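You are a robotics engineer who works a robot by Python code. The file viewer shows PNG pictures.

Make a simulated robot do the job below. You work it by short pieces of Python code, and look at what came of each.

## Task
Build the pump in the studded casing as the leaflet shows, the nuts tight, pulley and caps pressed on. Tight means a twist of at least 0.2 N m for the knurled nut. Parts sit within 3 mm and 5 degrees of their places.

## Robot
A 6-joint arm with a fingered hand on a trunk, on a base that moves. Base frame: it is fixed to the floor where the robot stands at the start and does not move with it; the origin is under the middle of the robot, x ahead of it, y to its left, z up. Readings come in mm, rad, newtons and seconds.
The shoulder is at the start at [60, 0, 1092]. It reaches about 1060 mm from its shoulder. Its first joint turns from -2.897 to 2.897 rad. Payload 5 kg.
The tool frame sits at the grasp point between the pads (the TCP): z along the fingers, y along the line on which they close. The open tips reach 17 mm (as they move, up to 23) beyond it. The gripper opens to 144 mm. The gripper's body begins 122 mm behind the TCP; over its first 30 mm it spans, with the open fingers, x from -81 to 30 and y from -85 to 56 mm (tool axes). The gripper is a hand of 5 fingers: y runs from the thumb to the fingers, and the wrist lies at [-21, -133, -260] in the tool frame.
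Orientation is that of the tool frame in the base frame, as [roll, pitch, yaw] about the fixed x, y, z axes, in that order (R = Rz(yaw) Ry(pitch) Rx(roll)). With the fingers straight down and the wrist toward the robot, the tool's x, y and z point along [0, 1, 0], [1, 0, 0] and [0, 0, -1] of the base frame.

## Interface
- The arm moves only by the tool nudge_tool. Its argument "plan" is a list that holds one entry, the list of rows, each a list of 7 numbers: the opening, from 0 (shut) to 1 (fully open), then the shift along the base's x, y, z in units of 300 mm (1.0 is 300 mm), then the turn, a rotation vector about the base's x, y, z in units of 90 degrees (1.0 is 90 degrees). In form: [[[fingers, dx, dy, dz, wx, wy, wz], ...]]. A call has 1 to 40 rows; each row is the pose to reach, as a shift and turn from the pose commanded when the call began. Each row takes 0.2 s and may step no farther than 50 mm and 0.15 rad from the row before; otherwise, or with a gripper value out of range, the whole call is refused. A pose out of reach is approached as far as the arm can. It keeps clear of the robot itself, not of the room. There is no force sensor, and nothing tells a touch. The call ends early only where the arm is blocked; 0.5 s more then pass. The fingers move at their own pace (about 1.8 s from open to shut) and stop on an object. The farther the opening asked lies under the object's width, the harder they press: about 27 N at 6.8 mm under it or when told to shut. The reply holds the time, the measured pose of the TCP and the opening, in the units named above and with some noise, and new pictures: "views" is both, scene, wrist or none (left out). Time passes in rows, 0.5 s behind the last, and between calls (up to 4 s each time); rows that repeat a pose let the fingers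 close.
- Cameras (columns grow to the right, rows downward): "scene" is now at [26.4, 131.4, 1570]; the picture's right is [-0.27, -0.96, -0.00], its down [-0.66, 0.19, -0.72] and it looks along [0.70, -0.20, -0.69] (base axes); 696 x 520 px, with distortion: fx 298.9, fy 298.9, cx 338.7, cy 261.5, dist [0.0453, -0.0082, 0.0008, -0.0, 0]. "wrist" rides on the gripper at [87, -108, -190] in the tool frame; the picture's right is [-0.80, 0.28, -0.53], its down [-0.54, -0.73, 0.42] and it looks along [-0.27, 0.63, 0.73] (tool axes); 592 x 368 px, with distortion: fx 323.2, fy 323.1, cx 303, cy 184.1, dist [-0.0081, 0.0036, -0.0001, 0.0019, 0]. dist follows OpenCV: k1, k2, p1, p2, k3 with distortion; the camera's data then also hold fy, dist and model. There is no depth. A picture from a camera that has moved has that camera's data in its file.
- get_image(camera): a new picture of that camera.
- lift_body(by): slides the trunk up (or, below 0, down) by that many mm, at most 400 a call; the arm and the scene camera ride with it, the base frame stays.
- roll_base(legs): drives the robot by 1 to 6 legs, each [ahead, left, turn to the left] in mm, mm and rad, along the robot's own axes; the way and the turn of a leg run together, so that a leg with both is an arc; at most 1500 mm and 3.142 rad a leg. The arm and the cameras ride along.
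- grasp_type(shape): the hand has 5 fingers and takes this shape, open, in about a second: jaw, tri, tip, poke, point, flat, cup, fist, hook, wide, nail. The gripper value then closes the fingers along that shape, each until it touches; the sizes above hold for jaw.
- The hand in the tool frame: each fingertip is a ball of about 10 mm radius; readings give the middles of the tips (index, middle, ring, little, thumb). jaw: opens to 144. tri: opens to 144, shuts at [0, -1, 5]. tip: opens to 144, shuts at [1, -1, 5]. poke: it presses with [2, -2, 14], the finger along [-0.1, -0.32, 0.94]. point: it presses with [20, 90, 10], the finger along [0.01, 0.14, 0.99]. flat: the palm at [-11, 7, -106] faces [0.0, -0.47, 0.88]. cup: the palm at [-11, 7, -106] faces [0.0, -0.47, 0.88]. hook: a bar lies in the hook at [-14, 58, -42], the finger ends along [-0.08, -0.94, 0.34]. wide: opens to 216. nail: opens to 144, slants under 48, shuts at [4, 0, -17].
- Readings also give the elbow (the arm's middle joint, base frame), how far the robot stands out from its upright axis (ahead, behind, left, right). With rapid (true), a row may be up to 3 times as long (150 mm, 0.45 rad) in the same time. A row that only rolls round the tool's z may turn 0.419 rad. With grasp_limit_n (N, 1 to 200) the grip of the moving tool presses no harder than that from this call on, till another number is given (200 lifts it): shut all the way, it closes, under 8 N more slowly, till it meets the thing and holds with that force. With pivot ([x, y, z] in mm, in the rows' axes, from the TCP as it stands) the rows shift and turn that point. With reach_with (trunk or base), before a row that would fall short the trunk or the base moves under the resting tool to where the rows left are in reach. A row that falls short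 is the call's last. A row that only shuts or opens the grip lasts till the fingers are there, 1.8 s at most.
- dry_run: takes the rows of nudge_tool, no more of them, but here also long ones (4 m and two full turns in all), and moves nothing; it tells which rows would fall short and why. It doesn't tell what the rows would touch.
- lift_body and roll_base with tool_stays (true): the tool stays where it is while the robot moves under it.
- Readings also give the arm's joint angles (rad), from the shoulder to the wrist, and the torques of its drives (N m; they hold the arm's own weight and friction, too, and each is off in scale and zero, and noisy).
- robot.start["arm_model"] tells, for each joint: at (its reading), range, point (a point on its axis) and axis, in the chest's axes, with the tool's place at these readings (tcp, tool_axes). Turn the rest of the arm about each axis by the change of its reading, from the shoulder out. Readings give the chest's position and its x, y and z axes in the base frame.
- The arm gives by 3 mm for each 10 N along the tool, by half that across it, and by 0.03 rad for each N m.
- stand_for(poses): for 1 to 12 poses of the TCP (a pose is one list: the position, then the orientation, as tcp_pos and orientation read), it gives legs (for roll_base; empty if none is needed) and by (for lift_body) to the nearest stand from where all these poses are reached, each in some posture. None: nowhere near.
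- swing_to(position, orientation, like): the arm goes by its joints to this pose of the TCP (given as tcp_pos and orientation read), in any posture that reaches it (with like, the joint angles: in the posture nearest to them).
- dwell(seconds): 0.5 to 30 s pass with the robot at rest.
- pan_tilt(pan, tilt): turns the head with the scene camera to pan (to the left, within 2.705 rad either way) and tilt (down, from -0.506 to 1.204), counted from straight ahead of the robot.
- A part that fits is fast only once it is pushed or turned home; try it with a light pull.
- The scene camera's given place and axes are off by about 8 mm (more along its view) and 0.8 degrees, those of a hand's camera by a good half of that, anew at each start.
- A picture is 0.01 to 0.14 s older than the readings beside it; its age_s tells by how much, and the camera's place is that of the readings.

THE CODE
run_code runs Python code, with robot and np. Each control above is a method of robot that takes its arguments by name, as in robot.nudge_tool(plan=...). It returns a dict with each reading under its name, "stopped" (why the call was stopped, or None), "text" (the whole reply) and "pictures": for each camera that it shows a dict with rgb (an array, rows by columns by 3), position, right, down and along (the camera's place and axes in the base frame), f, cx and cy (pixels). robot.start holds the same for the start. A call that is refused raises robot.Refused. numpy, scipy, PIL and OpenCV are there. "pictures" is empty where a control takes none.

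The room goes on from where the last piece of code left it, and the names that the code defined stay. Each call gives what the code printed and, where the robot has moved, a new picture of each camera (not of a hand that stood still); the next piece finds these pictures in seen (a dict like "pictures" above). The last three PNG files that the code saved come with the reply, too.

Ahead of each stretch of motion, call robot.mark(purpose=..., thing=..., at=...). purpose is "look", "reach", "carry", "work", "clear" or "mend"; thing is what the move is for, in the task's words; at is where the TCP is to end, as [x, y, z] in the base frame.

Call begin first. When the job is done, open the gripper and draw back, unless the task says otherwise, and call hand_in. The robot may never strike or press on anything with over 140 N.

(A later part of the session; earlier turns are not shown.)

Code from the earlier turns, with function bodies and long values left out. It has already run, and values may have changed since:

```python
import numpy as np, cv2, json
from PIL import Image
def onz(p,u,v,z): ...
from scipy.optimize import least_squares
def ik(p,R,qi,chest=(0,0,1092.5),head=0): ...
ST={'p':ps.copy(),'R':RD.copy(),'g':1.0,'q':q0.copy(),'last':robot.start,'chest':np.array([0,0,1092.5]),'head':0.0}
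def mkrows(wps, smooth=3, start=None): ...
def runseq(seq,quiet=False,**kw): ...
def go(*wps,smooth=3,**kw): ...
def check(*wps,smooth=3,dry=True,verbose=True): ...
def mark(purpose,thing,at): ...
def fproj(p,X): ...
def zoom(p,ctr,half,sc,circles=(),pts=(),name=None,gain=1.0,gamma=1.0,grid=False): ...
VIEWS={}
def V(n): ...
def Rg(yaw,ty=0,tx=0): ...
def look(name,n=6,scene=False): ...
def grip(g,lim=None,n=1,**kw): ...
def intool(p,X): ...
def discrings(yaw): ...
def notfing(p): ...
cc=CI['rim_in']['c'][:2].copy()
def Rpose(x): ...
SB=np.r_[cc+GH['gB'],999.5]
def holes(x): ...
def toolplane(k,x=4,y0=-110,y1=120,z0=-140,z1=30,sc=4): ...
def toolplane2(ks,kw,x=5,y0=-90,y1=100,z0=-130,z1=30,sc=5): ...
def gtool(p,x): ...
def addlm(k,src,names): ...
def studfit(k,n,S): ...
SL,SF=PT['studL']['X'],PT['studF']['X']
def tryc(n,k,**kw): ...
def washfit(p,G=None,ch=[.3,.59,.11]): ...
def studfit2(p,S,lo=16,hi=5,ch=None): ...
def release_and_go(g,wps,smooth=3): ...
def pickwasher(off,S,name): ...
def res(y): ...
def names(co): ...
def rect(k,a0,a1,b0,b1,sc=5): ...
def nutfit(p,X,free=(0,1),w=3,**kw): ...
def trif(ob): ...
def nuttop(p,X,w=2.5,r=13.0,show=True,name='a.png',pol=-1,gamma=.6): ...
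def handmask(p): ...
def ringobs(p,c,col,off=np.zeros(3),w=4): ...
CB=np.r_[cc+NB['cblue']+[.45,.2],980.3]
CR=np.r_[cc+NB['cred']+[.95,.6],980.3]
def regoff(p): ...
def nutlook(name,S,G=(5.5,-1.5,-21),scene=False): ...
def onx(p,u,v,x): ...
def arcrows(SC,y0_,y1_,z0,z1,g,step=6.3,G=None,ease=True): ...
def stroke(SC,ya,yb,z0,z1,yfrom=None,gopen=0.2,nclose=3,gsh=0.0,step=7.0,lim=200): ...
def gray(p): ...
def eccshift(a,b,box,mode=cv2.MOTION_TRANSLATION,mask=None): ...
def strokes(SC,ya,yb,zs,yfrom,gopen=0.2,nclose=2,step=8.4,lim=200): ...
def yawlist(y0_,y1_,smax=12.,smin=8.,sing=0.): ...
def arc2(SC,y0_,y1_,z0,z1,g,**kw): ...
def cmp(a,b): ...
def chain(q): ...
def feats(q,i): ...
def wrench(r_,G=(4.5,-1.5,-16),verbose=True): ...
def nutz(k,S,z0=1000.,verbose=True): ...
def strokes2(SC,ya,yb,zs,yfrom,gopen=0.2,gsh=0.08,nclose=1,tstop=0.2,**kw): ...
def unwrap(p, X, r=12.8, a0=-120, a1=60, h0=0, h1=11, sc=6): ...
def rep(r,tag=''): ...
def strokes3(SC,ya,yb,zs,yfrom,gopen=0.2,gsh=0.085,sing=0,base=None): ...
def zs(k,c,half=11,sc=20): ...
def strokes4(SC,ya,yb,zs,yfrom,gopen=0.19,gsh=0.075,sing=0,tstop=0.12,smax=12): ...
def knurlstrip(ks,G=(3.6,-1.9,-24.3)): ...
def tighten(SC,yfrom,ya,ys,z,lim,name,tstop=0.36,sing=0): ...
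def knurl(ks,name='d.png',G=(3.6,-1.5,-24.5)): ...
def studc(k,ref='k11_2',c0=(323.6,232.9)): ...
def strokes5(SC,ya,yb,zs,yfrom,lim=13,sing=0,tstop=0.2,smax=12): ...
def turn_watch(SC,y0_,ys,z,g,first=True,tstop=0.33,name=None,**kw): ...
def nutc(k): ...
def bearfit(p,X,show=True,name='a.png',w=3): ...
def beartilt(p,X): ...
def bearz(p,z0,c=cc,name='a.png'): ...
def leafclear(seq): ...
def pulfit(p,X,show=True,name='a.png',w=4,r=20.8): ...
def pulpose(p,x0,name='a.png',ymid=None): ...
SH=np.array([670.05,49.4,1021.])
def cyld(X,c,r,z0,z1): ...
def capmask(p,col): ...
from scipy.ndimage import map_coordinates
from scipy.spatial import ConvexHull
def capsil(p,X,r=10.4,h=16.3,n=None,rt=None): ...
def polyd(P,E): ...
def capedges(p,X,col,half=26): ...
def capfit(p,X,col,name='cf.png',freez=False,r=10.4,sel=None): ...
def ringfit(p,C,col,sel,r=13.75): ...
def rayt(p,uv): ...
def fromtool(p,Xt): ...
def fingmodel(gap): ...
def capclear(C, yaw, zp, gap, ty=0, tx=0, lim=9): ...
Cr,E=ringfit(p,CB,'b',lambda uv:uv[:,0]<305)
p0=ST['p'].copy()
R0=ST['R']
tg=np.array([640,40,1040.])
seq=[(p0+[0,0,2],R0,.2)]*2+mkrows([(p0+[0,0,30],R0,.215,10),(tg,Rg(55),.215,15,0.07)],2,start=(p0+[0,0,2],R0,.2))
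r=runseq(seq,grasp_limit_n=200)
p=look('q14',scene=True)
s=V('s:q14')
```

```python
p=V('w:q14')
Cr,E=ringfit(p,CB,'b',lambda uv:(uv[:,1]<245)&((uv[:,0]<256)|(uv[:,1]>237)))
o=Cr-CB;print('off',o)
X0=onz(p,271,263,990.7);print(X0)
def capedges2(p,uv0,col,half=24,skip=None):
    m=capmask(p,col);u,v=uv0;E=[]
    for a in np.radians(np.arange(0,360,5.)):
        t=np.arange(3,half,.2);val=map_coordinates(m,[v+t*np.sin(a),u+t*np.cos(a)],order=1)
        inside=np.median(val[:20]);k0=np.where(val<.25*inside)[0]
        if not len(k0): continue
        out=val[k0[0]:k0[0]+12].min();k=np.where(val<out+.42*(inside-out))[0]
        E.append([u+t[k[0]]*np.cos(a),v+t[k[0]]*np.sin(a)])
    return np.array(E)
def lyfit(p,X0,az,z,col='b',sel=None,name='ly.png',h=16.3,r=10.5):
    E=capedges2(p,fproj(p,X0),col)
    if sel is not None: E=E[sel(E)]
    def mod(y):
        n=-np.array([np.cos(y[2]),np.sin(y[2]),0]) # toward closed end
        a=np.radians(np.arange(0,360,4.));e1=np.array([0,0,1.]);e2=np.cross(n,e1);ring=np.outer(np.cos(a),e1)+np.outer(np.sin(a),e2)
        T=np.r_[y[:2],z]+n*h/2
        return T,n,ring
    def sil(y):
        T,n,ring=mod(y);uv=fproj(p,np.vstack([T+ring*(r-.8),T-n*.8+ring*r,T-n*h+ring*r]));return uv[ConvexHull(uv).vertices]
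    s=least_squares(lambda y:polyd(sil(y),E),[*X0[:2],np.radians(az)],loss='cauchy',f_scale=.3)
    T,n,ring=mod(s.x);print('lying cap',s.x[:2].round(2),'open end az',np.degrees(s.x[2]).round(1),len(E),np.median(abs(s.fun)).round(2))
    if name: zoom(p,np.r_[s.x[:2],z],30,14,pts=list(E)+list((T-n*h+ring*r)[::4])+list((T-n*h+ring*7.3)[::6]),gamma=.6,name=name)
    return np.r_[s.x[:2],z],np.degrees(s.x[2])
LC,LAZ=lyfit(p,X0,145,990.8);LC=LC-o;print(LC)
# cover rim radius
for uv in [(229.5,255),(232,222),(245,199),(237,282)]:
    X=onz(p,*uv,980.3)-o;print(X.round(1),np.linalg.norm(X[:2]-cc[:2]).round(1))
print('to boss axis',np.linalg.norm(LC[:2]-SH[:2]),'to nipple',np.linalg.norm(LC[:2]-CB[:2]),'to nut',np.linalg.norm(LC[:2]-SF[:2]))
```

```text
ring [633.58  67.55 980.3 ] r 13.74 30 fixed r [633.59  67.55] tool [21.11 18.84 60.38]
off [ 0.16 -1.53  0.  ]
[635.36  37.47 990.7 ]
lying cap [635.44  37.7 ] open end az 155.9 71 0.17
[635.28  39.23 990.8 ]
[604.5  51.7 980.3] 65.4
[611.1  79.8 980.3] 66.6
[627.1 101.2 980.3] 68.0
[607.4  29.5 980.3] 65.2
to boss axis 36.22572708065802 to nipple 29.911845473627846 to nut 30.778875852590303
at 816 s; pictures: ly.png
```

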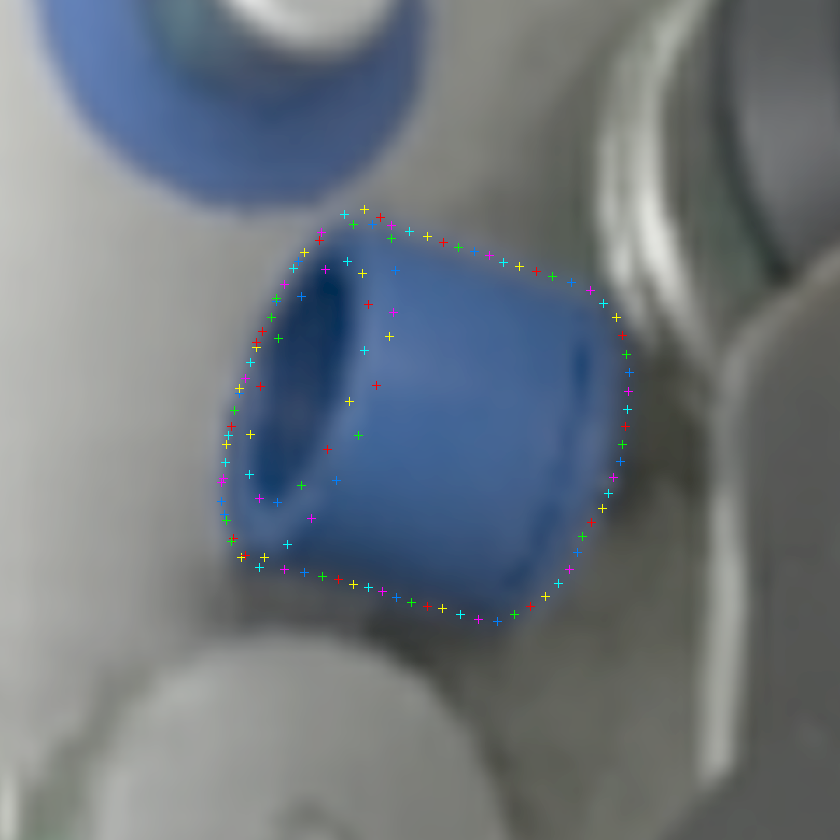

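```python
def fingmodel(gap):
    h=gap/2+10.5;d=h-21
    ch=[[(3,-h-1,-18,10),(3,-47-d,-27,13),(3,-62-d*.7,-62,15)],[(4,h-1,-16,10),(4,38+d,-28,10),(4,62+d*.8,-45,11),(4,72,-85,13)],
        [(-17,62,-85,11),(-16,38,-44,10.5),(-14,7,-50,10)],[(-39,58,-93,11),(-38,34,-52,10.5),(-37,3,-59,10)],[(-62,52,-100,11),(-59,28,-62,10.5),(-55,0,-68,10)],[(18,-45,-75,18),(15,-40,-140,20)]]
    out=[]
    for c in ch:
        c=np.array(c,float);out.append(np.vstack([np.linspace(c[i],c[i+1],10) for i in range(len(c)-1)]))
    return out
OBS=dict(pul=(SH,21,1006,1023),boss=(SH,18.5,980,994),bear=(SH,14.5,980,1001),L=(SL,13,980,1000),F=(SF,13,980,1000),B=(SB,13,980,1000),nb=(CB,7,980,992),nr=(CR,7,980,992),cov=(cc,67,900,980.3))
def hclear(P,R,gap,up=(0,),dirn=None,lim=6,skip=(),extra={}):
    t=np.array(P)-R@np.array([3.3,0,-17]);res={};dirn=-R[:,2] if dirn is None else np.array(dirn)
    for nm,F in zip('TIMRLP',fingmodel(gap)):
        X=F[:,:3]@R.T+t
        for on,(c,r,z0,z1) in {**OBS,**extra}.items():
            if on in skip: continue
            d=min((cyld(X+dirn*u,c,r,z0,z1)-F[:,3]).min() for u in up)
            if d<lim: res[nm+on]=round(float(d),1)
    return res
def capgap(P,R,gap,up=(0,)):
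    t=np.array(P)-R@np.array([3.3,0,-17]);a=np.array([np.cos(np.radians(LAZ)),np.sin(np.radians(LAZ)),0]);out=[]
    for F in fingmodel(gap)[:2]:
        ds=[]
        for u in up:
            X=F[:,:3]@R.T+t-R[:,2]*u-LC;al=X@a;ra=np.linalg.norm(X-np.outer(al,a),axis=1)
            d1=abs(al)-8.15;d2=ra-10.5;ds.append((np.where((d1>0)&(d2>0),np.hypot(d1,d2),np.maximum(d1,d2))-F[:,3]).min())
        out.append(round(float(min(ds)),1))
    return out
U=np.arange(0,45,4.)
for yaw in (-34,-38,-42):
  for ty in (0,8,14):
    for sh in (0,2):
        R=Rg(yaw,ty);P=LC+[0,0,2.5]-R[:,0]*[1,1,0]*sh
        print(yaw,ty,sh,hclear(P,R,27,U),capgap(P,R,27,U),'shut',hclear(P,R,15,U,lim=3))
```

```text
-34 0 0 {'Tcov': 4.0, 'Ipul': -3.8, 'Iboss': -1.3, 'Ibear': 2.7, 'Inr': 1.6, 'Icov': 2.0} [6.5, 4.6] shut {'Ipul': -3.8, 'Iboss': -1.2, 'Ibear': 2.7, 'Icov': 2.0}
-34 0 2 {'Tcov': 4.0, 'Ipul': -1.8, 'Iboss': 0.7, 'Ibear': 4.7, 'Inr': 1.2, 'Icov': 2.0} [6.9, 4.3] shut {'Ipul': -1.8, 'Iboss': 0.8, 'Icov': 2.0}
-34 8 0 {'Tcov': 3.9, 'Ipul': -2.1, 'Iboss': -1.5, 'Ibear': 2.5, 'Inr': 1.4, 'Icov': 2.1} [6.6, 4.5] shut {'Ipul': -2.1, 'Iboss': -1.0, 'Ibear': 3.0, 'Icov': 2.1}
-34 8 2 {'Tcov': 3.9, 'Ipul': -0.2, 'Iboss': 0.5, 'Ibear': 4.5, 'Inr': 1.1, 'Icov': 2.1} [6.9, 4.1] shut {'Ipul': -0.2, 'Iboss': 1.0, 'Icov': 2.1}
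-34 14 0 {'Tcov': 3.9, 'Ipul': -1.0, 'Iboss': -1.5, 'Ibear': 2.5, 'Inr': 1.1, 'Icov': 2.2} [6.6, 4.3] shut {'Ipul': -1.0, 'Iboss': -0.9, 'Icov': 2.2}
-34 14 2 {'Tcov': 3.9, 'Ipul': 1.0, 'Iboss': 0.4, 'Ibear': 4.4, 'Inr': 0.9, 'Icov': 2.2} [6.9, 4.0] shut {'Ipul': 1.0, 'Iboss': 1.0, 'Icov': 2.2}
-38 0 0 {'Tcov': 4.0, 'Ipul': -2.2, 'Iboss': 0.3, 'Ibear': 4.3, 'Inr': 1.1, 'Icov': 2.0} [6.2, 4.3] shut {'Ipul': -2.3, 'Iboss': 0.3, 'Icov': 2.0}
-38 0 2 {'Tcov': 4.0, 'Ipul': -0.2, 'Iboss': 2.3, 'Inr': 1.0, 'Icov': 2.0} [6.7, 3.9] shut {'Ipul': -0.3, 'Iboss': 2.3, 'Icov': 2.0}
-38 8 0 {'Tcov': 3.9, 'Ipul': -0.5, 'Iboss': 0.1, 'Ibear': 4.1, 'Inr': 1.1, 'Icov': 2.1} [6.2, 4.1] shut {'Ipul': -0.5, 'Iboss': 0.4, 'Icov': 2.1}
-38 8 2 {'Tcov': 3.9, 'Ipul': 1.4, 'Iboss': 2.1, 'Inr': 1.0, 'Icov': 2.1} [6.7, 3.7] shut {'Ipul': 1.4, 'Iboss': 2.3, 'Icov': 2.1}
-38 14 0 {'Tcov': 3.9, 'Ipul': 0.6, 'Iboss': 0.1, 'Ibear': 4.1, 'Inr': 0.9, 'Icov': 2.2} [6.2, 4.0] shut {'Ipul': 0.6, 'Iboss': 0.3, 'Icov': 2.2}
-38 14 2 {'Tcov': 3.9, 'Ipul': 2.5, 'Iboss': 2.0, 'Ibear': 6.0, 'Inr': 1.0, 'Icov': 2.2} [6.7, 3.6] shut {'Ipul': 2.4, 'Iboss': 2.2, 'Icov': 2.2}
-42 0 0 {'Tnb': 4.7, 'Tcov': 4.0, 'Ipul': -0.6, 'Iboss': 1.9, 'Ibear': 5.9, 'Inr': 1.0, 'Icov': 2.0} [5.7, 3.9] shut {'Ipul': -0.9, 'Iboss': 1.6, 'Icov': 2.0}
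-42 0 2 {'Tcov': 4.0, 'Ipul': 1.4, 'Iboss': 3.9, 'Inr': 1.2, 'Icov': 2.0} [6.3, 3.3] shut {'Ipul': 1.1, 'Icov': 2.0}
-42 8 0 {'Tnb': 4.9, 'Tcov': 3.9, 'Ipul': 1.0, 'Iboss': 1.8, 'Ibear': 5.8, 'Inr': 1.1, 'Icov': 2.1} [5.8, 3.7] shut {'Ipul': 0.9, 'Iboss': 1.6, 'Icov': 2.1}
-42 8 2 {'Tcov': 3.9, 'Ipul': 3.0, 'Iboss': 3.7, 'Inr': 1.3, 'Icov': 2.1} [6.4, 3.2] shut {'Ipul': 2.8, 'Icov': 2.1}
-42 14 0 {'Tnb': 4.9, 'Tcov': 3.9, 'Ipul': 2.2, 'Iboss': 1.7, 'Ibear': 5.7, 'Inr': 1.1, 'Icov': 2.2} [5.8, 3.6] shut {'Ipul': 2.0, 'Iboss': 1.5, 'Icov': 2.2}
-42 14 2 {'Tcov': 3.9, 'Ipul': 4.1, 'Iboss': 3.6, 'Inr': 1.4, 'Icov': 2.2} [6.4, 3.1] shut {'Icov': 2.2}
at 816 s; pictures: none, as the robot has not moved
```

```python
PC=np.array([3.3,0,-17.])
def tp(P,R): return np.array(P,float)-R@PC
def sim(wps,start=None,q=None,smooth=1):
    seq=mkrows(wps,smooth,start=start);q=ST['q'].copy() if q is None else q.copy();Q=[q];E=[]
    for p_,R_,g_ in seq:
        q,e=ik(p_,R_,q,ST['chest'],ST['head']);Q.append(q);E.append(e)
    Q=np.array(Q);return seq,Q,max(E)
def summ(tag,Q,e): print(tag,'n',len(Q)-1,'err',round(e,1),'qend',Q[-1].round(2),'min|q6|',abs(Q[:,5]).min().round(2),'maxdq',abs(np.diff(Q,axis=0)).max().round(2),'q5',Q[:,4].min().round(2),Q[:,4].max().round(2),'q7',Q[:,6].min().round(2),Q[:,6].max().round(2))
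print([j['range'] for j in robot.start['arm_model']['joints']] if 'joints' in robot.start['arm_model'] else robot.start['arm_model'])
RE=Rg(-40,14);PE=LC+[0,0,3]-RE[:,0]*[1,1,0]*2
s1,Q1,e=sim([(tp(PE,RE)-RE[:,2]*50,RE,.2),(tp(PE,RE),RE,.2)]);summ('pick',Q1,e)
for xy in [(560,-110),(620,-130),(680,-140),(720,-150),(660,-200),(540,150)]:
  for y1 in (-60,-40):
    R1=Rg(y1,0);P1=np.r_[xy,874.]
    s2,Q2,e=sim([(tp(PE,RE)-RE[:,2]*50,RE,0),(tp(P1,R1)+[0,0,120],R1,0),(tp(P1,R1),R1,0)],s1[-1],Q1[-1]);summ('lay %s %d'%(xy,y1),Q2,e)
    R2=Rg(y1+90,22)
    s3,Q3,e=sim([(tp(P1,R1)+[0,0,30],R1,.2),(tp(P1,R2)+[0,0,30],R2,.2),(tp(P1,R2),R2,.2)],s2[-1],Q2[-1]);summ('   regrip',Q3,e)
    R3=Rg(50,-66)
    s4,Q4,e=sim([(tp(P1,R2)+[0,0,150],R2,0),(tp(CB+[0,0,50],R3),R3,0),(tp(CB+[0,0,15],R3),R3,0)],s3[-1],Q3[-1]);summ('   place',Q4,e)
```

```text
{'at': [1.35612, -0.41225, 0.0, 2.08322, 0.15778, 1.62787, -1.94587], 'range': [[-2.86234, 2.86234], [-1.46608, 2.05949], [0.0, 0.0], [0.03491, 2.56563], [-2.86234, 2.86234], [-2.86234, 2.86234], [-3.00197, 3.00197]], 'point': [[60.1, 0.0, -171.4], [60.2, 0.1, 0.2], [51.1, 41.6, 97.5], [37.7, 103.5, 340.0], [66.3, -27.9, 365.8], [125.4, -299.1, 338.0], [167.6, -299.2, 282.0]], 'axis': [[-0.0002, 0.0, -1.0], [0.9771, 0.213, -0.0002], [0.0, 0.0, 0.0], [0.9771, 0.213, -0.0002], [0.2119, -0.9722, -0.0999], [0.9445, -0.3174, 0.0852], [0.6016, -0.0001, -0.7988]], 'slides': [False, False, False, False, False, False, False], 'tcp': [258.7, -277.9, 77.7], 'tool_axes': [[0.0001, 1.0, -0.0001], [1.0, -0.0001, -0.0002], [-0.0002, -0.0001, -1.0]]}
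pick n 15 err 0.0 qend [-0.68  0.12  0.    2.1  -1.14  0.91  1.84] min|q6| 0.42 maxdq 0.37 q5 -1.14 0.42 q7 -1.3 1.84
lay (560, -110) -60 n 9 err 0.0 qend [-0.55  0.23  0.    2.3  -1.17  1.02  2.01] min|q6| 0.91 maxdq 0.13 q5 -1.17 -1.09 q7 1.64 2.01
   regrip n 14 err 0.0 qend [ 0.18  0.25  0.    2.37  1.14  0.8  -1.94] min|q6| 0.07 maxdq 1.77 q5 -1.2 1.3 q7 -1.94 2.01
   place n 17 err 0.0 qend [-0.91  0.25  0.    2.27 -2.21  1.09  0.92] min|q6| 0.29 maxdq 0.63 q5 -2.21 1.14 q7 -1.94 0.92
lay (560, -110) -40 n 9 err 0.0 qend [-0.51  0.13  0.    2.43 -1.34  0.78  1.96] min|q6| 0.78 maxdq 0.18 q5 -1.34 -1.08 q7 1.46 1.96
   regrip n 14 err 0.0 qend [ 0.18  0.37  0.    2.18  0.78  1.03 -2.02] min|q6| 0.1 maxdq 1.29 q5 -1.34 1.09 q7 -2.02 1.96
   place n 17 err 0.0 qend [-0.91  0.25  0.    2.27 -2.21  1.09  0.92] min|q6| 0.29 maxdq 0.67 q5 -2.21 0.78 q7 -2.02 0.92
lay (620, -130) -60 n 9 err 0.0 qend [-0.44  0.32  0.    2.16 -1.19  0.99  1.92] min|q6| 0.91 maxdq 0.12 q5 -1.19 -1.08 q7 1.57 1.92
   regrip n 14 err 0.0 qend [ 0.2   0.37  0.    2.17  1.03  0.83 -1.85] min|q6| 0.12 maxdq 1.57 q5 -1.19 1.18 q7 -1.85 1.92
   place n 17 err 0.0 qend [-0.91  0.25  0.    2.27 -2.21  1.09  0.92] min|q6| 0.25 maxdq 0.65 q5 -2.21 1.03 q7 -1.85 0.92
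lay (620, -130) -40 n 9 err 0.0 qend [-0.39  0.23  0.    2.29 -1.34  0.72  1.87] min|q6| 0.72 maxdq 0.17 q5 -1.34 -1.07 q7 1.4 1.87
   regrip n 14 err 0.0 qend [ 0.2   0.49  0.    1.97  0.69  1.09 -1.95] min|q6| 0.15 maxdq 1.27 q5 -1.34 0.99 q7 -1.95 1.87
   place n 17 err 0.0 qend [-0.91  0.25  0.    2.27 -2.21  1.09  0.92] min|q6| 0.26 maxdq 0.7 q5 -2.21 0.69 q7 -1.95 0.92
lay (680, -140) -60 n 10 err 0.0 qend [-0.37  0.42  0.    1.99 -1.18  0.99  1.82] min|q6| 0.91 maxdq 0.11 q5 -1.18 -1.07 q7 1.5 1.84
   regrip n 14 err 0.0 qend [ 0.2   0.49  0.    1.97  0.94  0.86 -1.75] min|q6| 0.15 maxdq 1.11 q5 -1.18 1.05 q7 -1.75 1.82
   place n 17 err 0.0 qend [-0.91  0.25  0.    2.27 -2.21  1.09  0.92] min|q6| 0.23 maxdq 0.73 q5 -2.21 0.94 q7 -1.75 0.92
lay (680, -140) -40 n 10 err 0.0 qend [-0.31  0.34  0.    2.13 -1.29  0.7   1.76] min|q6| 0.7 maxdq 0.16 q5 -1.29 -1.05 q7 1.33 1.84
   regrip n 14 err 0.0 qend [ 0.19  0.62  0.    1.76  0.62  1.16 -1.88] min|q6| 0.18 maxdq 0.96 q5 -1.29 0.87 q7 -1.88 1.76
   place n 17 err 0.0 qend [-0.91  0.25  0.    2.27 -2.21  1.09  0.92] min|q6| 0.24 maxdq 0.78 q5 -2.21 0.62 q7 -1.88 0.92
lay (720, -150) -60 n 10 err 0.0 qend [-0.32  0.5   0.    1.88 -1.16  1.    1.74] min|q6| 0.91 maxdq 0.1 q5 -1.16 -1.07 q7 1.45 1.84
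   regrip n 14 err 0.0 qend [ 0.2   0.58  0.    1.83  0.87  0.9  -1.68] min|q6| 0.19 maxdq 0.87 q5 -1.16 0.95 q7 -1.68 1.74
   place n 17 err 0.0 qend [-0.91  0.25  0.    2.27 -2.21  1.09  0.92] min|q6| 0.23 maxdq 0.79 q5 -2.21 0.87 q7 -1.68 0.92
lay (720, -150) -40 n 10 err 0.0 qend [-0.27  0.41  0.    2.01 -1.25  0.69  1.67] min|q6| 0.69 maxdq 0.14 q5 -1.25 -1.03 q7 1.27 1.84
   regrip n 14 err 0.0 qend [ 0.2   0.71  0.    1.6   0.57  1.21 -1.83] min|q6| 0.22 maxdq 0.78 q5 -1.25 0.79 q7 -1.83 1.67
   place n 17 err 0.0 qend [-0.91  0.25  0.    2.27 -2.21  1.09  0.92] min|q6| 0.24 maxdq 0.84 q5 -2.21 0.57 q7 -1.83 0.92
lay (660, -200) -60 n 11 err 0.0 qend [-0.26  0.34  0.    2.12 -1.23  0.89  1.84] min|q6| 0.89 maxdq 0.13 q5 -1.23 -1.07 q7 1.48 1.84
   regrip n 14 err 0.0 qend [ 0.33  0.48  0.    1.99  0.85  0.95 -1.83] min|q6| 0.14 maxdq 1.13 q5 -1.23 1.03 q7 -1.83 1.84
   place n 17 err 0.0 qend [-0.91  0.25  0.    2.27 -2.21  1.09  0.92] min|q6| 0.22 maxdq 0.9 q5 -2.21 0.85 q7 -1.83 0.92
lay (660, -200) -40 n 11 err 0.0 qend [-0.19  0.27  0.    2.23 -1.37  0.6   1.79] min|q6| 0.6 maxdq 0.19 q5 -1.37 -1.03 q7 1.27 1.84
   regrip n 14 err 0.0 qend [ 0.31  0.61  0.    1.77  0.55  1.23 -1.97] min|q6| 0.16 maxdq 1.04 q5 -1.37 0.88 q7 -1.97 1.79
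   place n 17 err 0.0 qend [-0.91  0.25  0.    2.27 -2.21  1.09  0.92] min|q6| 0.23 maxdq 0.93 q5 -2.21 0.55 q7 -1.97 0.92
lay (540, 150) -60 n 9 err 0.0 qend [-0.98  0.59  0.    1.73 -1.03  1.45  1.94] min|q6| 0.91 maxdq 0.19 q5 -1.14 -1.03 q7 1.68 1.94
   regrip n 14 err 0.0 qend [-0.52  0.3   0.    2.29 -1.09 -0.38  1.5 ] min|q6| 0.04 maxdq 0.41 q5 -1.33 -0.96 q7 1.49 1.94
   place n 17 err 89.5 qend [-0.91  0.25  0.    2.27 -2.21  1.09  0.92] min|q6| 0.02 maxdq 1.65 q5 -2.86 -1.09 q7 0.76 3.0
lay (540, 150) -40 n 9 err 0.0 qend [-0.99  0.48  0.    1.9  -1.11  1.19  1.88] min|q6| 0.91 maxdq 0.11 q5 -1.14 -1.09 q7 1.6 1.88
   regrip n 14 err 0.0 qend [-0.43  0.4   0.    2.13  1.24  0.65 -1.71] min|q6| 0.09 maxdq 1.39 q5 -1.12 1.26 q7 -1.71 1.88
   place n 17 err 0.0 qend [-0.91  0.25  0.    2.27 -2.21  1.09  0.92] min|q6| 0.42 maxdq 0.39 q5 -2.21 1.24 q7 -1.71 0.92
at 816 s; pictures: none, as the robot has not moved
```

```python
tE=tp(PE,RE);print(tE)
mark('mend','blue cap',tE)
wps=[(tE-RE[:,2]*56,RE,.2,20,0.135),(tE-RE[:,2]*28,RE,.2,12)]
r=go(*wps,smooth=2);rep(r)
p=look('r1',scene=True)
o=regoff(p);print(o)
zoom(p,(300,240),70,7,gamma=.6,grid=True,name='r1.png',circles=[(CB,13.75),(CR,13.75),((*SH[:2],1023),20.8),((*SF[:2],998.7),13)]);
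```

```text
[634.62  38.44 976.51]
t 819.8 stop None tcp [ 629.6   32.9 1003.3] err [-0.67 -0.35 -0.37] rerr [-0.15 -0.06  0.16] gap 29.3 q [-0.67  0.06  0.    2.09 -1.11  0.95  1.75] tq [  0.07 -17.42   0.26 -12.82  -2.3   -0.85   0.02]
 F [ 0.5 -0.4 -2.8] Tz -0.00 corr 0.01 tq7 0.02 gap 29.3 dx 0.3 [[2.9, 24.5, -15.2], [2.6, -27.4, -18.0]]
r1 given-cmd [-1.61  0.06 -1.34] meas-cmd [-0.67 -0.35 -0.37] tips [[2.9, 24.5, -15.2], [2.6, -27.4, -18.0]]
[ 0.4  -2.18  0.  ]
at 820 s; pictures: scene, wrist, r1.png
```

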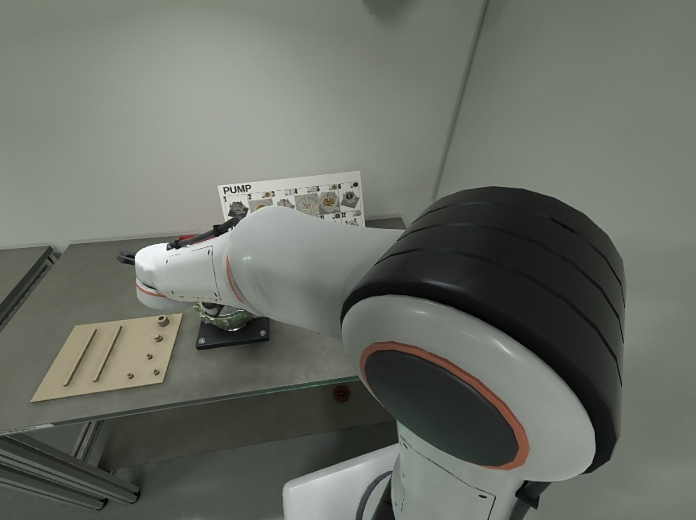

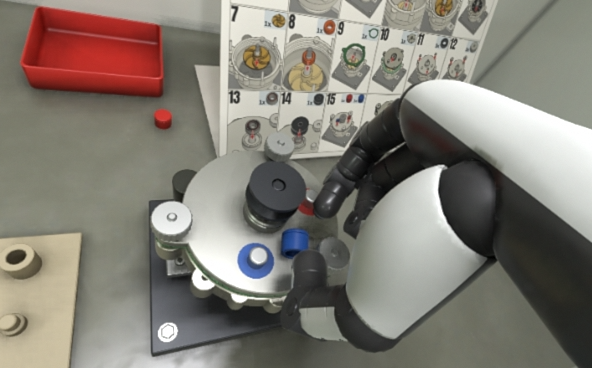

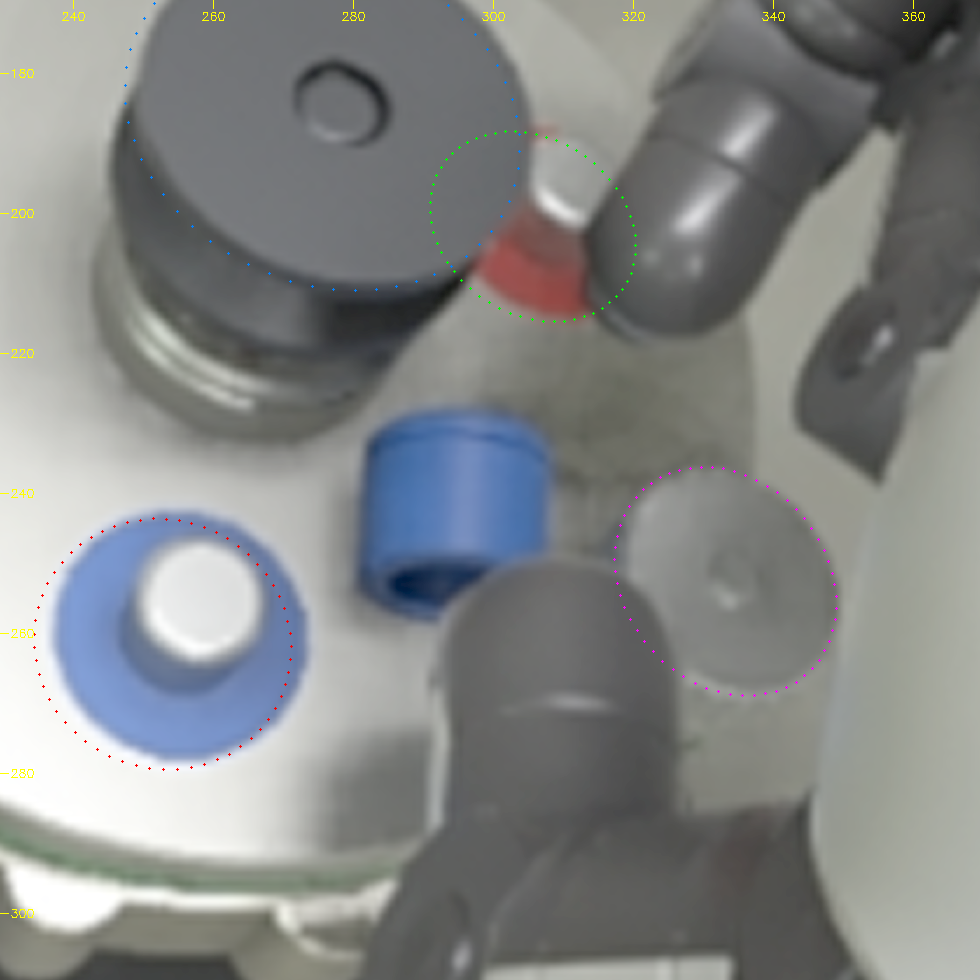

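```python
LC2,LAZ2=lyfit(p,LC+[0,-1.5,0],156,990.8,sel=lambda E:notfing(p)(E),name='r1b.png')
Cr,E=ringfit(p,CB,'b',lambda uv:uv[:,1]>250)
X=pulfit(p,[670,49.4,1023],show=False)
for n in ('p7','p13','q14','r1'):
    v=V('w:'+n)
    try: ringfit(v,CB,'b',lambda uv:np.linalg.norm(uv-fproj(v,CB+[0,0,12]),axis=1)>11)
    except Exception as e: print(e)
print('cap in tool',intool(p,LC2),'after 28 down',intool(p,LC2)-[0,0,28])
```

```text
lying cap [635.52  36.69] open end az 156.8 56 0.12
ring [633.8   66.94 980.3 ] r 13.74 47 fixed r [633.81  66.94] tool [ 22.37 -18.45  29.02]
pulley [ 670.43   47.67 1023.  ] tool [ 41.14  22.12 -10.2 ] 38 r 5.28 0.04
ring [632.45  69.2  980.3 ] r 13.79 52 fixed r [632.42  69.17] tool [45.74  0.67 18.69]
ring [633.57  69.32 980.3 ] r 13.73 47 fixed r [633.58  69.33] tool [42.35  7.95 65.79]
ring [633.56  67.59 980.3 ] r 13.72 45 fixed r [633.58  67.6 ] tool [21.15 18.86 60.38]
ring [633.81  66.93 980.3 ] r 13.74 54 fixed r [633.82  66.93] tool [ 22.37 -18.43  29.02]
cap in tool [ 3.46  2.31 13.54] after 28 down [  3.46   2.31 -14.46]
at 820 s; pictures: r1b.png
```

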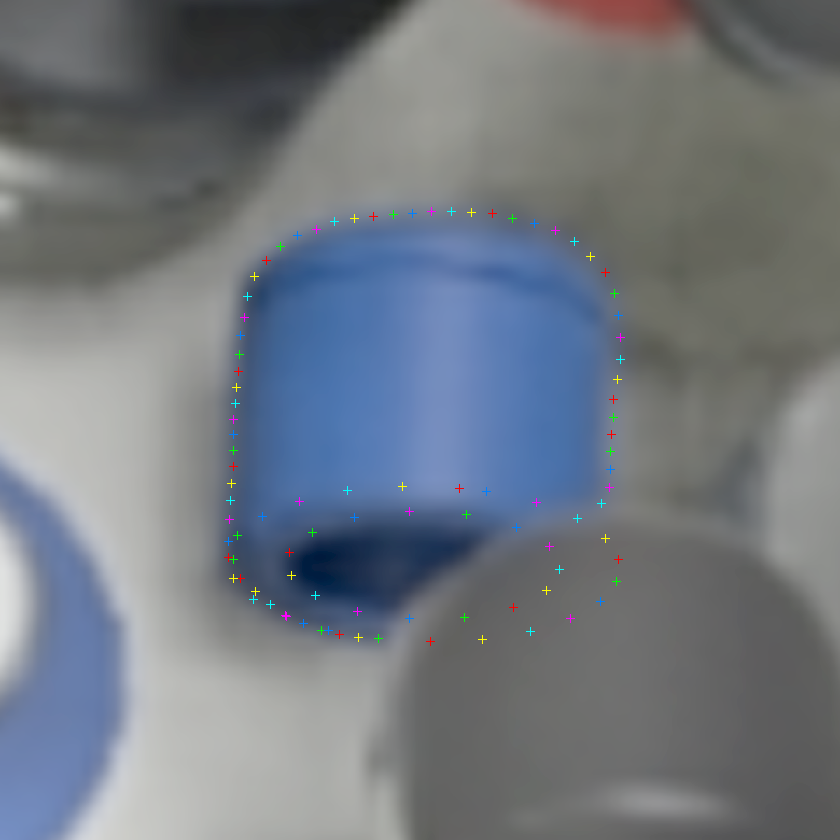

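```python
R=ST['R'];p0=ST['p']+R@np.array([-.8,1.6,0]);tg=p0+R[:,2]*27.5
r=go((p0+R[:,2]*6,None,None,7),(tg,None,None,5.5),smooth=1);rep(r)
p=look('r2')
LC3,LAZ3=lyfit(p,LC2,156,990.8,sel=lambda E:notfing(p)(E),name='r2b.png');print(intool(p,LC3))
zoom(p,(310,230),60,8,gamma=.6,grid=True,name='r2.png');
```

```text
t 821.2 stop None tcp [633.2  36.3 977.4] err [-2.07 -0.42  0.6 ] rerr [-0.1  -0.18  0.03] gap 29.3 q [-0.67  0.11  0.    2.1  -1.15  0.91  1.84] tq [  0.02 -17.69   0.29 -12.63  -2.12  -1.06  -0.07]
 F [ 1.6  0.  -1. ] Tz -0.13 corr -0.10 tq7 -0.07 gap 29.3 dx 0.3 [[2.9, 24.5, -15.2], [2.6, -27.4, -18.0]]
r2 given-cmd [-0.62  0.62 -0.09] meas-cmd [-2.07 -0.42  0.6 ] tips [[2.9, 24.5, -15.2], [2.6, -27.4, -18.0]]
lying cap [635.41  37.28] open end az 156.6 58 0.44
[  4.55   0.66 -13.04]
at 821 s; pictures: scene, wrist, r2b.png, r2.png
```

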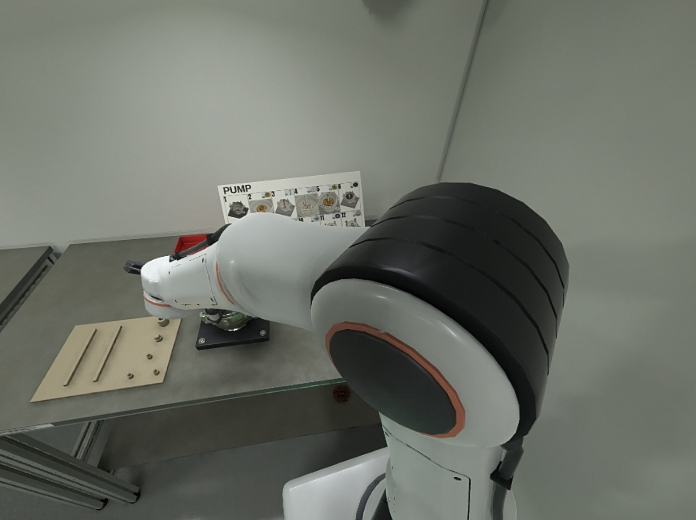

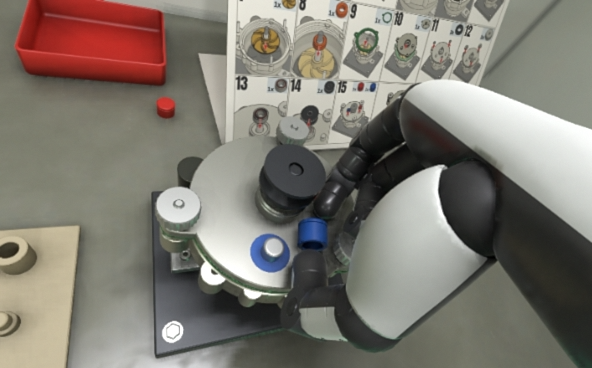

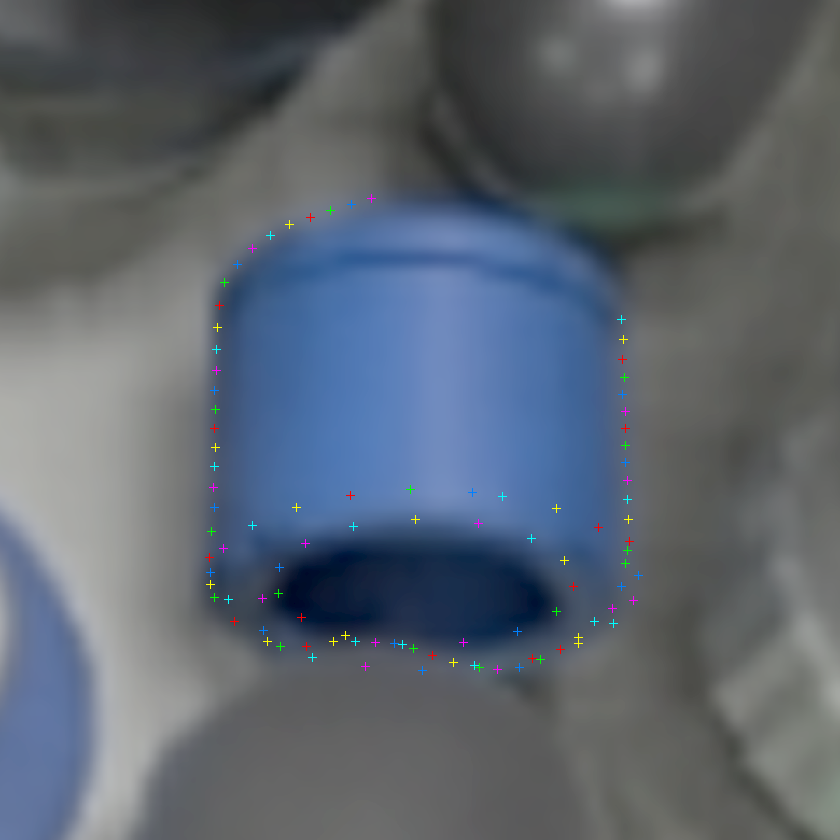

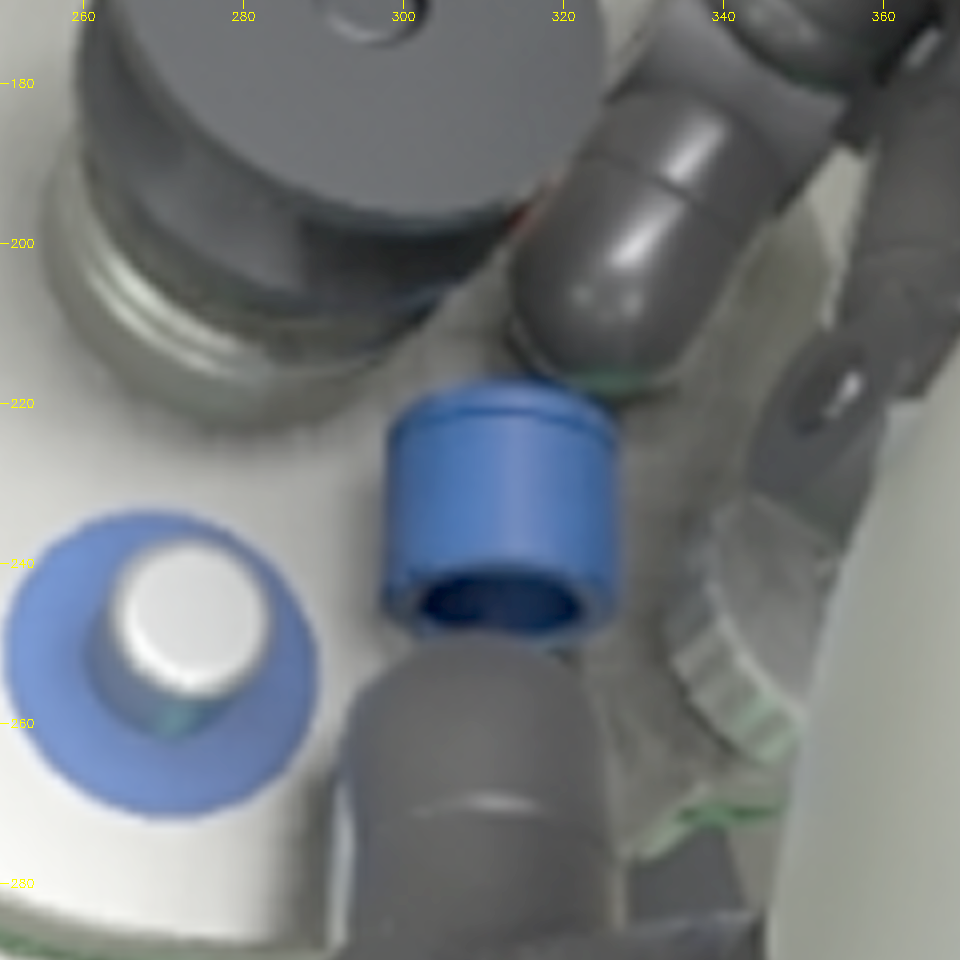

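```python
tg=ST['p']+R@np.array([.6,.8,0])-[0,0,1.5]
r=go((tg,None,None,3),smooth=1)
r=grip(0,6,6);rep(r)
p=look('r3')
zoom(p,(315,232),40,11,gamma=.6,grid=True,name='r3.png');
```

```text
t 822.0 stop None tcp [633.2  35.  976.2] err [-3.06 -1.66  0.76] rerr [-0.3  -0.15 -0.46] gap 29.0 q [-0.67  0.12  0.    2.1  -1.15  0.92  1.84] tq [ -0.25 -16.42   0.26 -12.41  -2.14  -2.1   -0.05]
t 824.1 stop None tcp [634.4  36.2 975.3] err [-1.86 -0.46 -0.14] rerr [-0.06  0.31 -0.05] gap 7.2 q [-0.67  0.12  0.    2.1  -1.14  0.91  1.83] tq [  0.35 -18.13   0.04 -12.24  -2.07  -0.49  -0.04]
 F [-0.3 -0.3 -3. ] Tz -0.03 corr -0.03 tq7 -0.04 gap 7.2 dx 3.7 [[5.8, 12.2, -15.0], [2.1, -19.4, -17.1]]
r3 given-cmd [-1.44 -0.15 -0.92] meas-cmd [-1.86 -0.46 -0.14] tips [[5.8, 12.2, -15.0], [2.1, -19.4, -17.1]]
at 824 s; pictures: scene, wrist, r3.png
```

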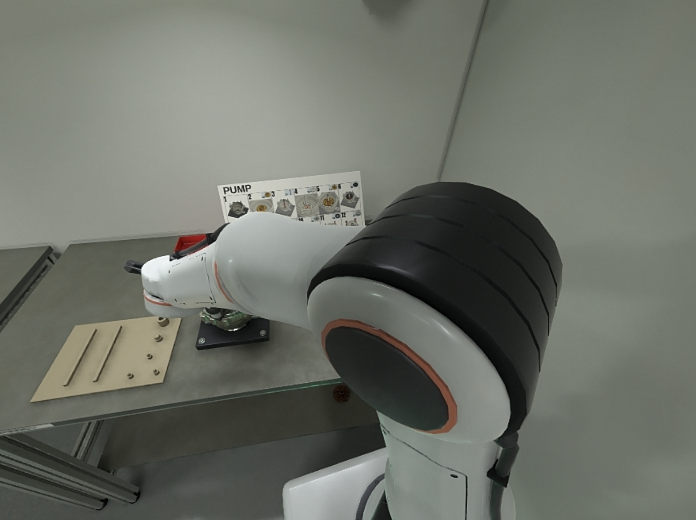

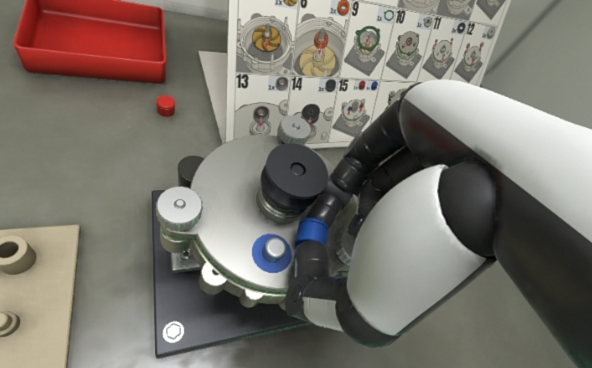

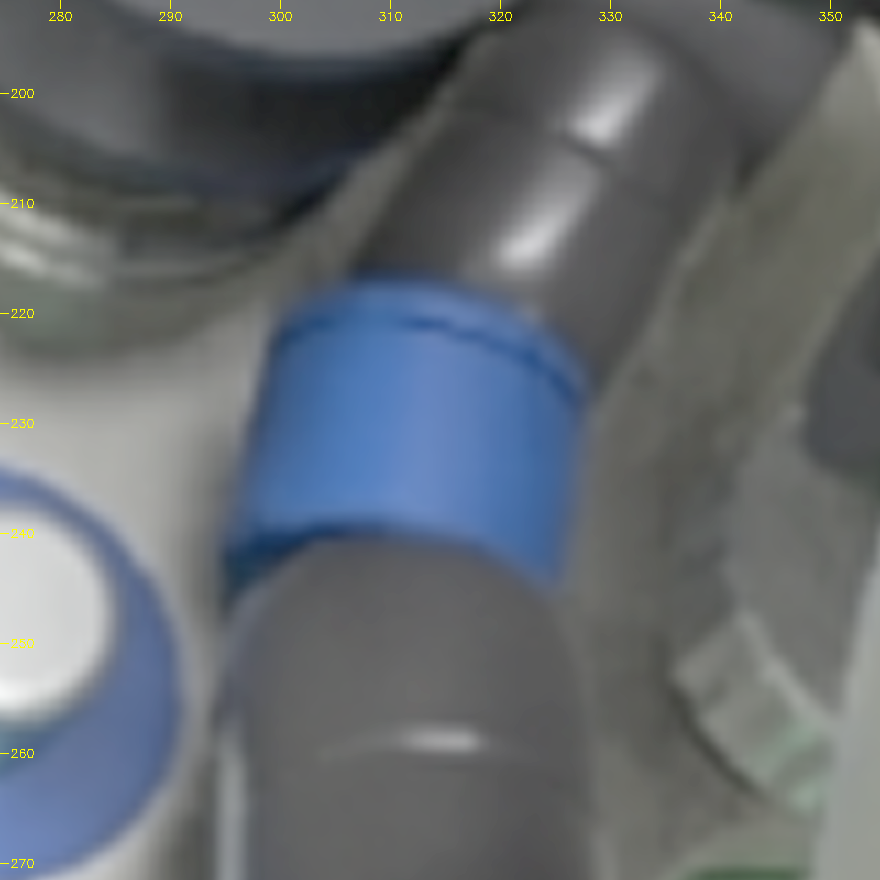

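```python
p0=ST['p'].copy();u=-R[:,2]
mark('mend','blue cap',[680,-140,857])
r=go((p0+u*6,None,None,3),(p0+u*40,None,None,8.5),smooth=1);rep(r)
p=look('r4')
zoom(p,(315,232),40,11,gamma=.6,grid=True,name='r4.png');
```

```text
t 825.7 stop None tcp [ 628.1   28.5 1014.2] err [-1.94 -0.74 -0.06] rerr [ 0.03  0.24 -0.05] gap 7.2 q [-0.66  0.04  0.    2.09 -1.09  0.97  1.71] tq [ -0.1  -16.56   0.15 -13.03  -2.16  -0.89  -0.03]
 F [ 0.1 -0.9 -2.7] Tz -0.02 corr -0.02 tq7 -0.03 gap 7.2 dx 3.7 [[5.8, 12.2, -15.0], [2.1, -19.4, -17.1]]
r4 given-cmd [-1.59 -0.6  -0.45] meas-cmd [-1.94 -0.74 -0.06] tips [[5.8, 12.2, -15.0], [2.1, -19.4, -17.1]]
at 826 s; pictures: scene, wrist, r4.png
```

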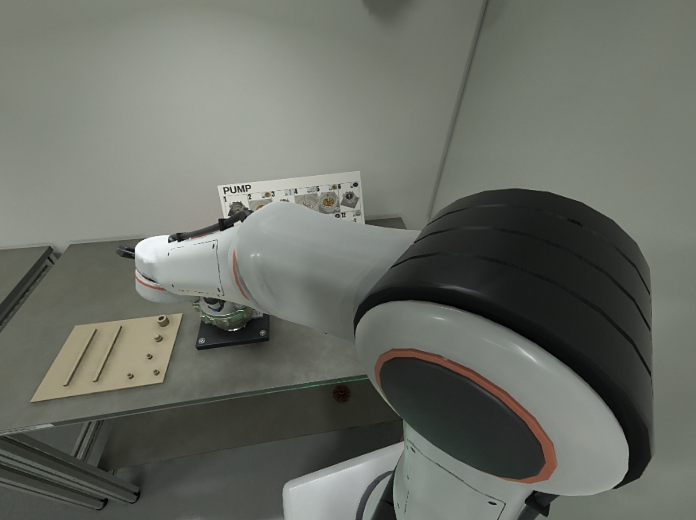

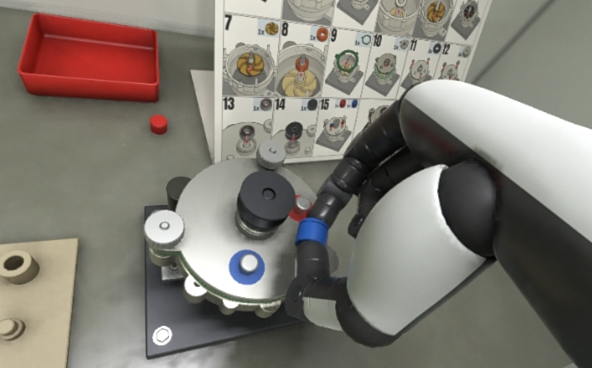

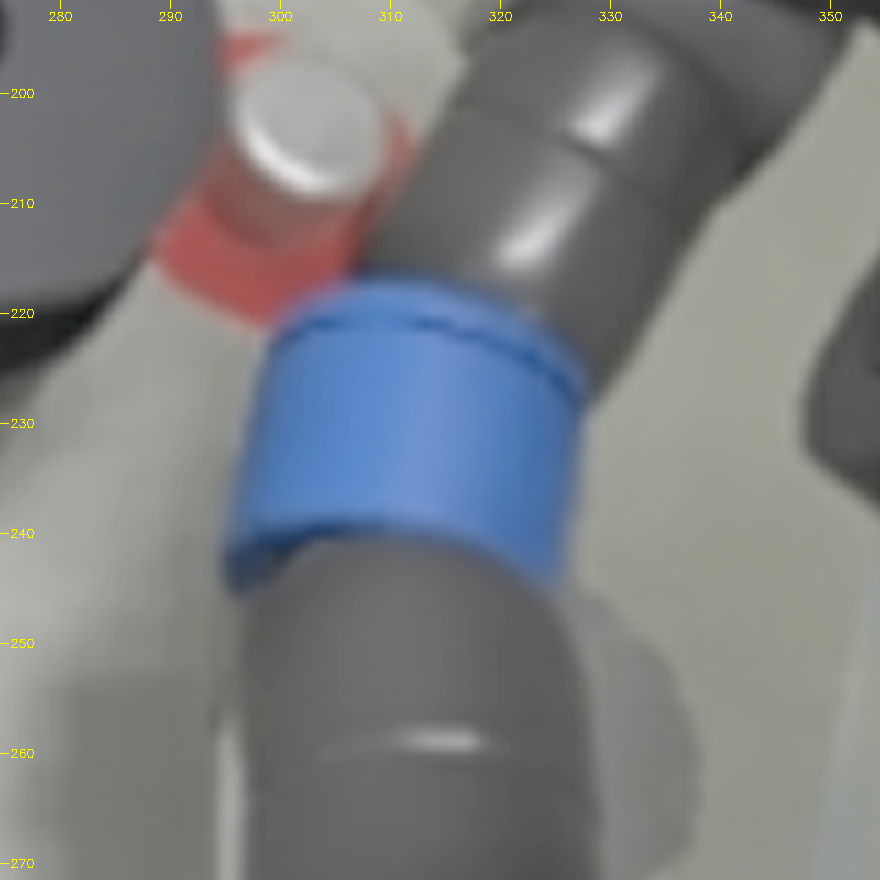

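```python
R=ST['R']
tT=np.array([620,-150,858.2])
wps=[(np.array([622,-40,1022.]),R,None,35),(np.array([620,-135,975.]),R,None,42),(tT+[0,0,30],R,None,38),(tT,R,None,8)]
Q=check(*wps,dry=False);print(leafclear(mkrows(wps)))
mark('mend','blue cap',tT)
r=go(*wps);rep(r)
p=look('r5')
zoom(p,(315,232),40,11,gamma=.6,grid=True,name='r5.png');
```

```text
rows 15 maxerr 0.0 qend [-0.24  0.14  0.    2.46 -1.79  0.44  2.48] min|q6| 0.44 maxdq [0.08 0.06 0.   0.06 0.16 0.09 0.19]
(128, (array([ 620., -150.,  858.]), array([  4.,  75., -40.])))
t 829.0 stop None tcp [ 620.4 -150.5  857.8] err [ 0.4 -0.5 -0.4] rerr [-0.06  0.31 -0.05] gap 7.0 q [-0.24  0.14  0.    2.46 -1.77  0.45  2.46] tq [ -0.32 -16.22  -0.04  -9.47  -0.91   1.47  -0.05]
 F [-1.6 -3.8 -6.2] Tz 0.06 corr 0.03 tq7 -0.05 gap 7.0 dx 3.7 [[5.8, 12.2, -15.0], [2.1, -19.4, -17.1]]
r5 given-cmd [-0.28 -0.62  1.24] meas-cmd [ 0.4 -0.5 -0.4] tips [[5.8, 12.2, -15.0], [2.1, -19.4, -17.1]]
at 829 s; pictures: scene, wrist, r5.png
```

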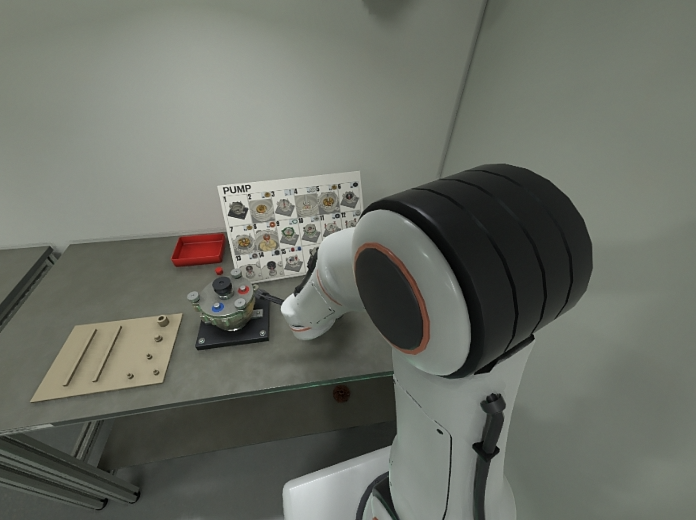

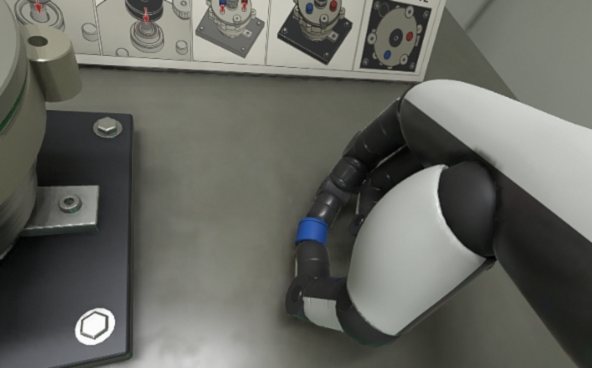

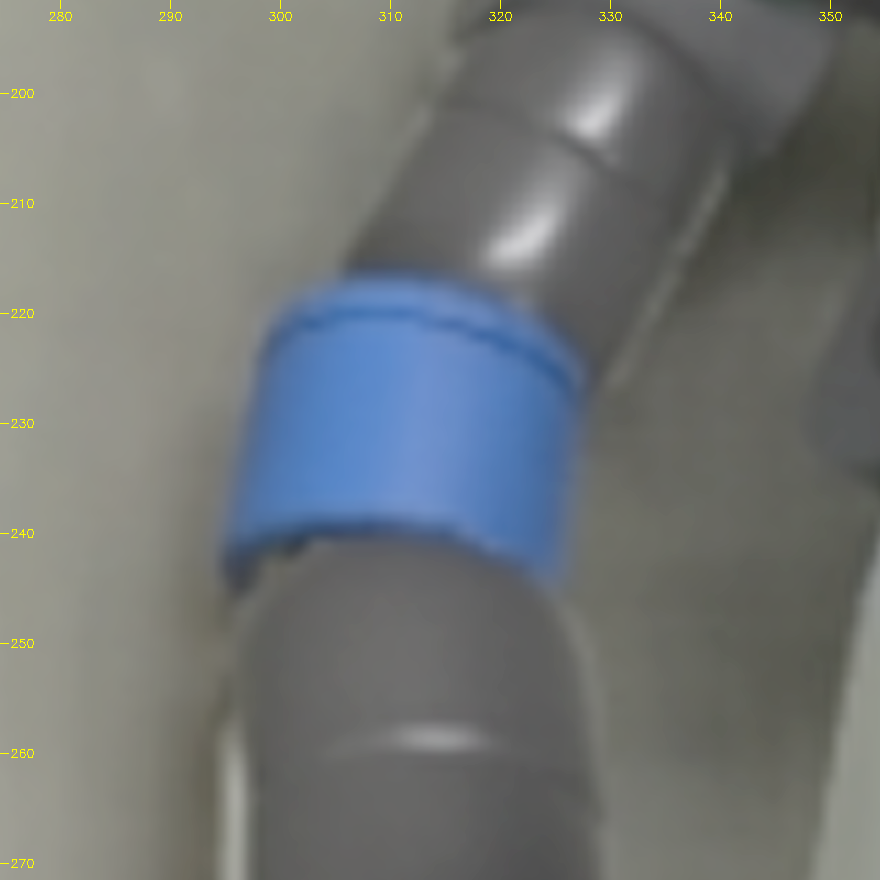

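```python
tg=ST['p']-[0,0,1.5]
seq=[(tg,R,0)]*2+[(tg,R,g_) for g_ in (.06,.1,.15,.22)]
r=runseq(seq,grasp_limit_n=200);rep(r)
p=look('r6')
X0=onz(p,311,232,872.8)
LT,AZT=lyfit(p,X0,147,872.8,sel=lambda E:notfing(p)(E),name='r6.png');print(intool(p,LT))
```

```text
t 831.3 stop None tcp [ 618.9 -150.3  857. ] err [-1.1 -0.3  0.3] rerr [-0.06  0.31 -0.05] gap 28.5 q [-0.25  0.14  0.    2.46 -1.78  0.45  2.47] tq [  0.22 -15.69   0.3   -9.6   -0.97   1.38  -0.03]
 F [-0.9 -1.3 -2.5] Tz 0.04 corr 0.03 tq7 -0.03 gap 28.5 dx -0.2 [[3.3, 26.9, -15.6], [3.5, -27.2, -18.7]]
r6 given-cmd [-0.59  0.01 -0.07] meas-cmd [-1.1 -0.3  0.3] tips [[3.3, 26.9, -15.6], [3.5, -27.2, -18.7]]
lying cap [ 622.07 -150.79] open end az 146.3 70 0.72
[  5.06   2.5  -15.22]
at 832 s; pictures: scene, wrist, r6.png
```

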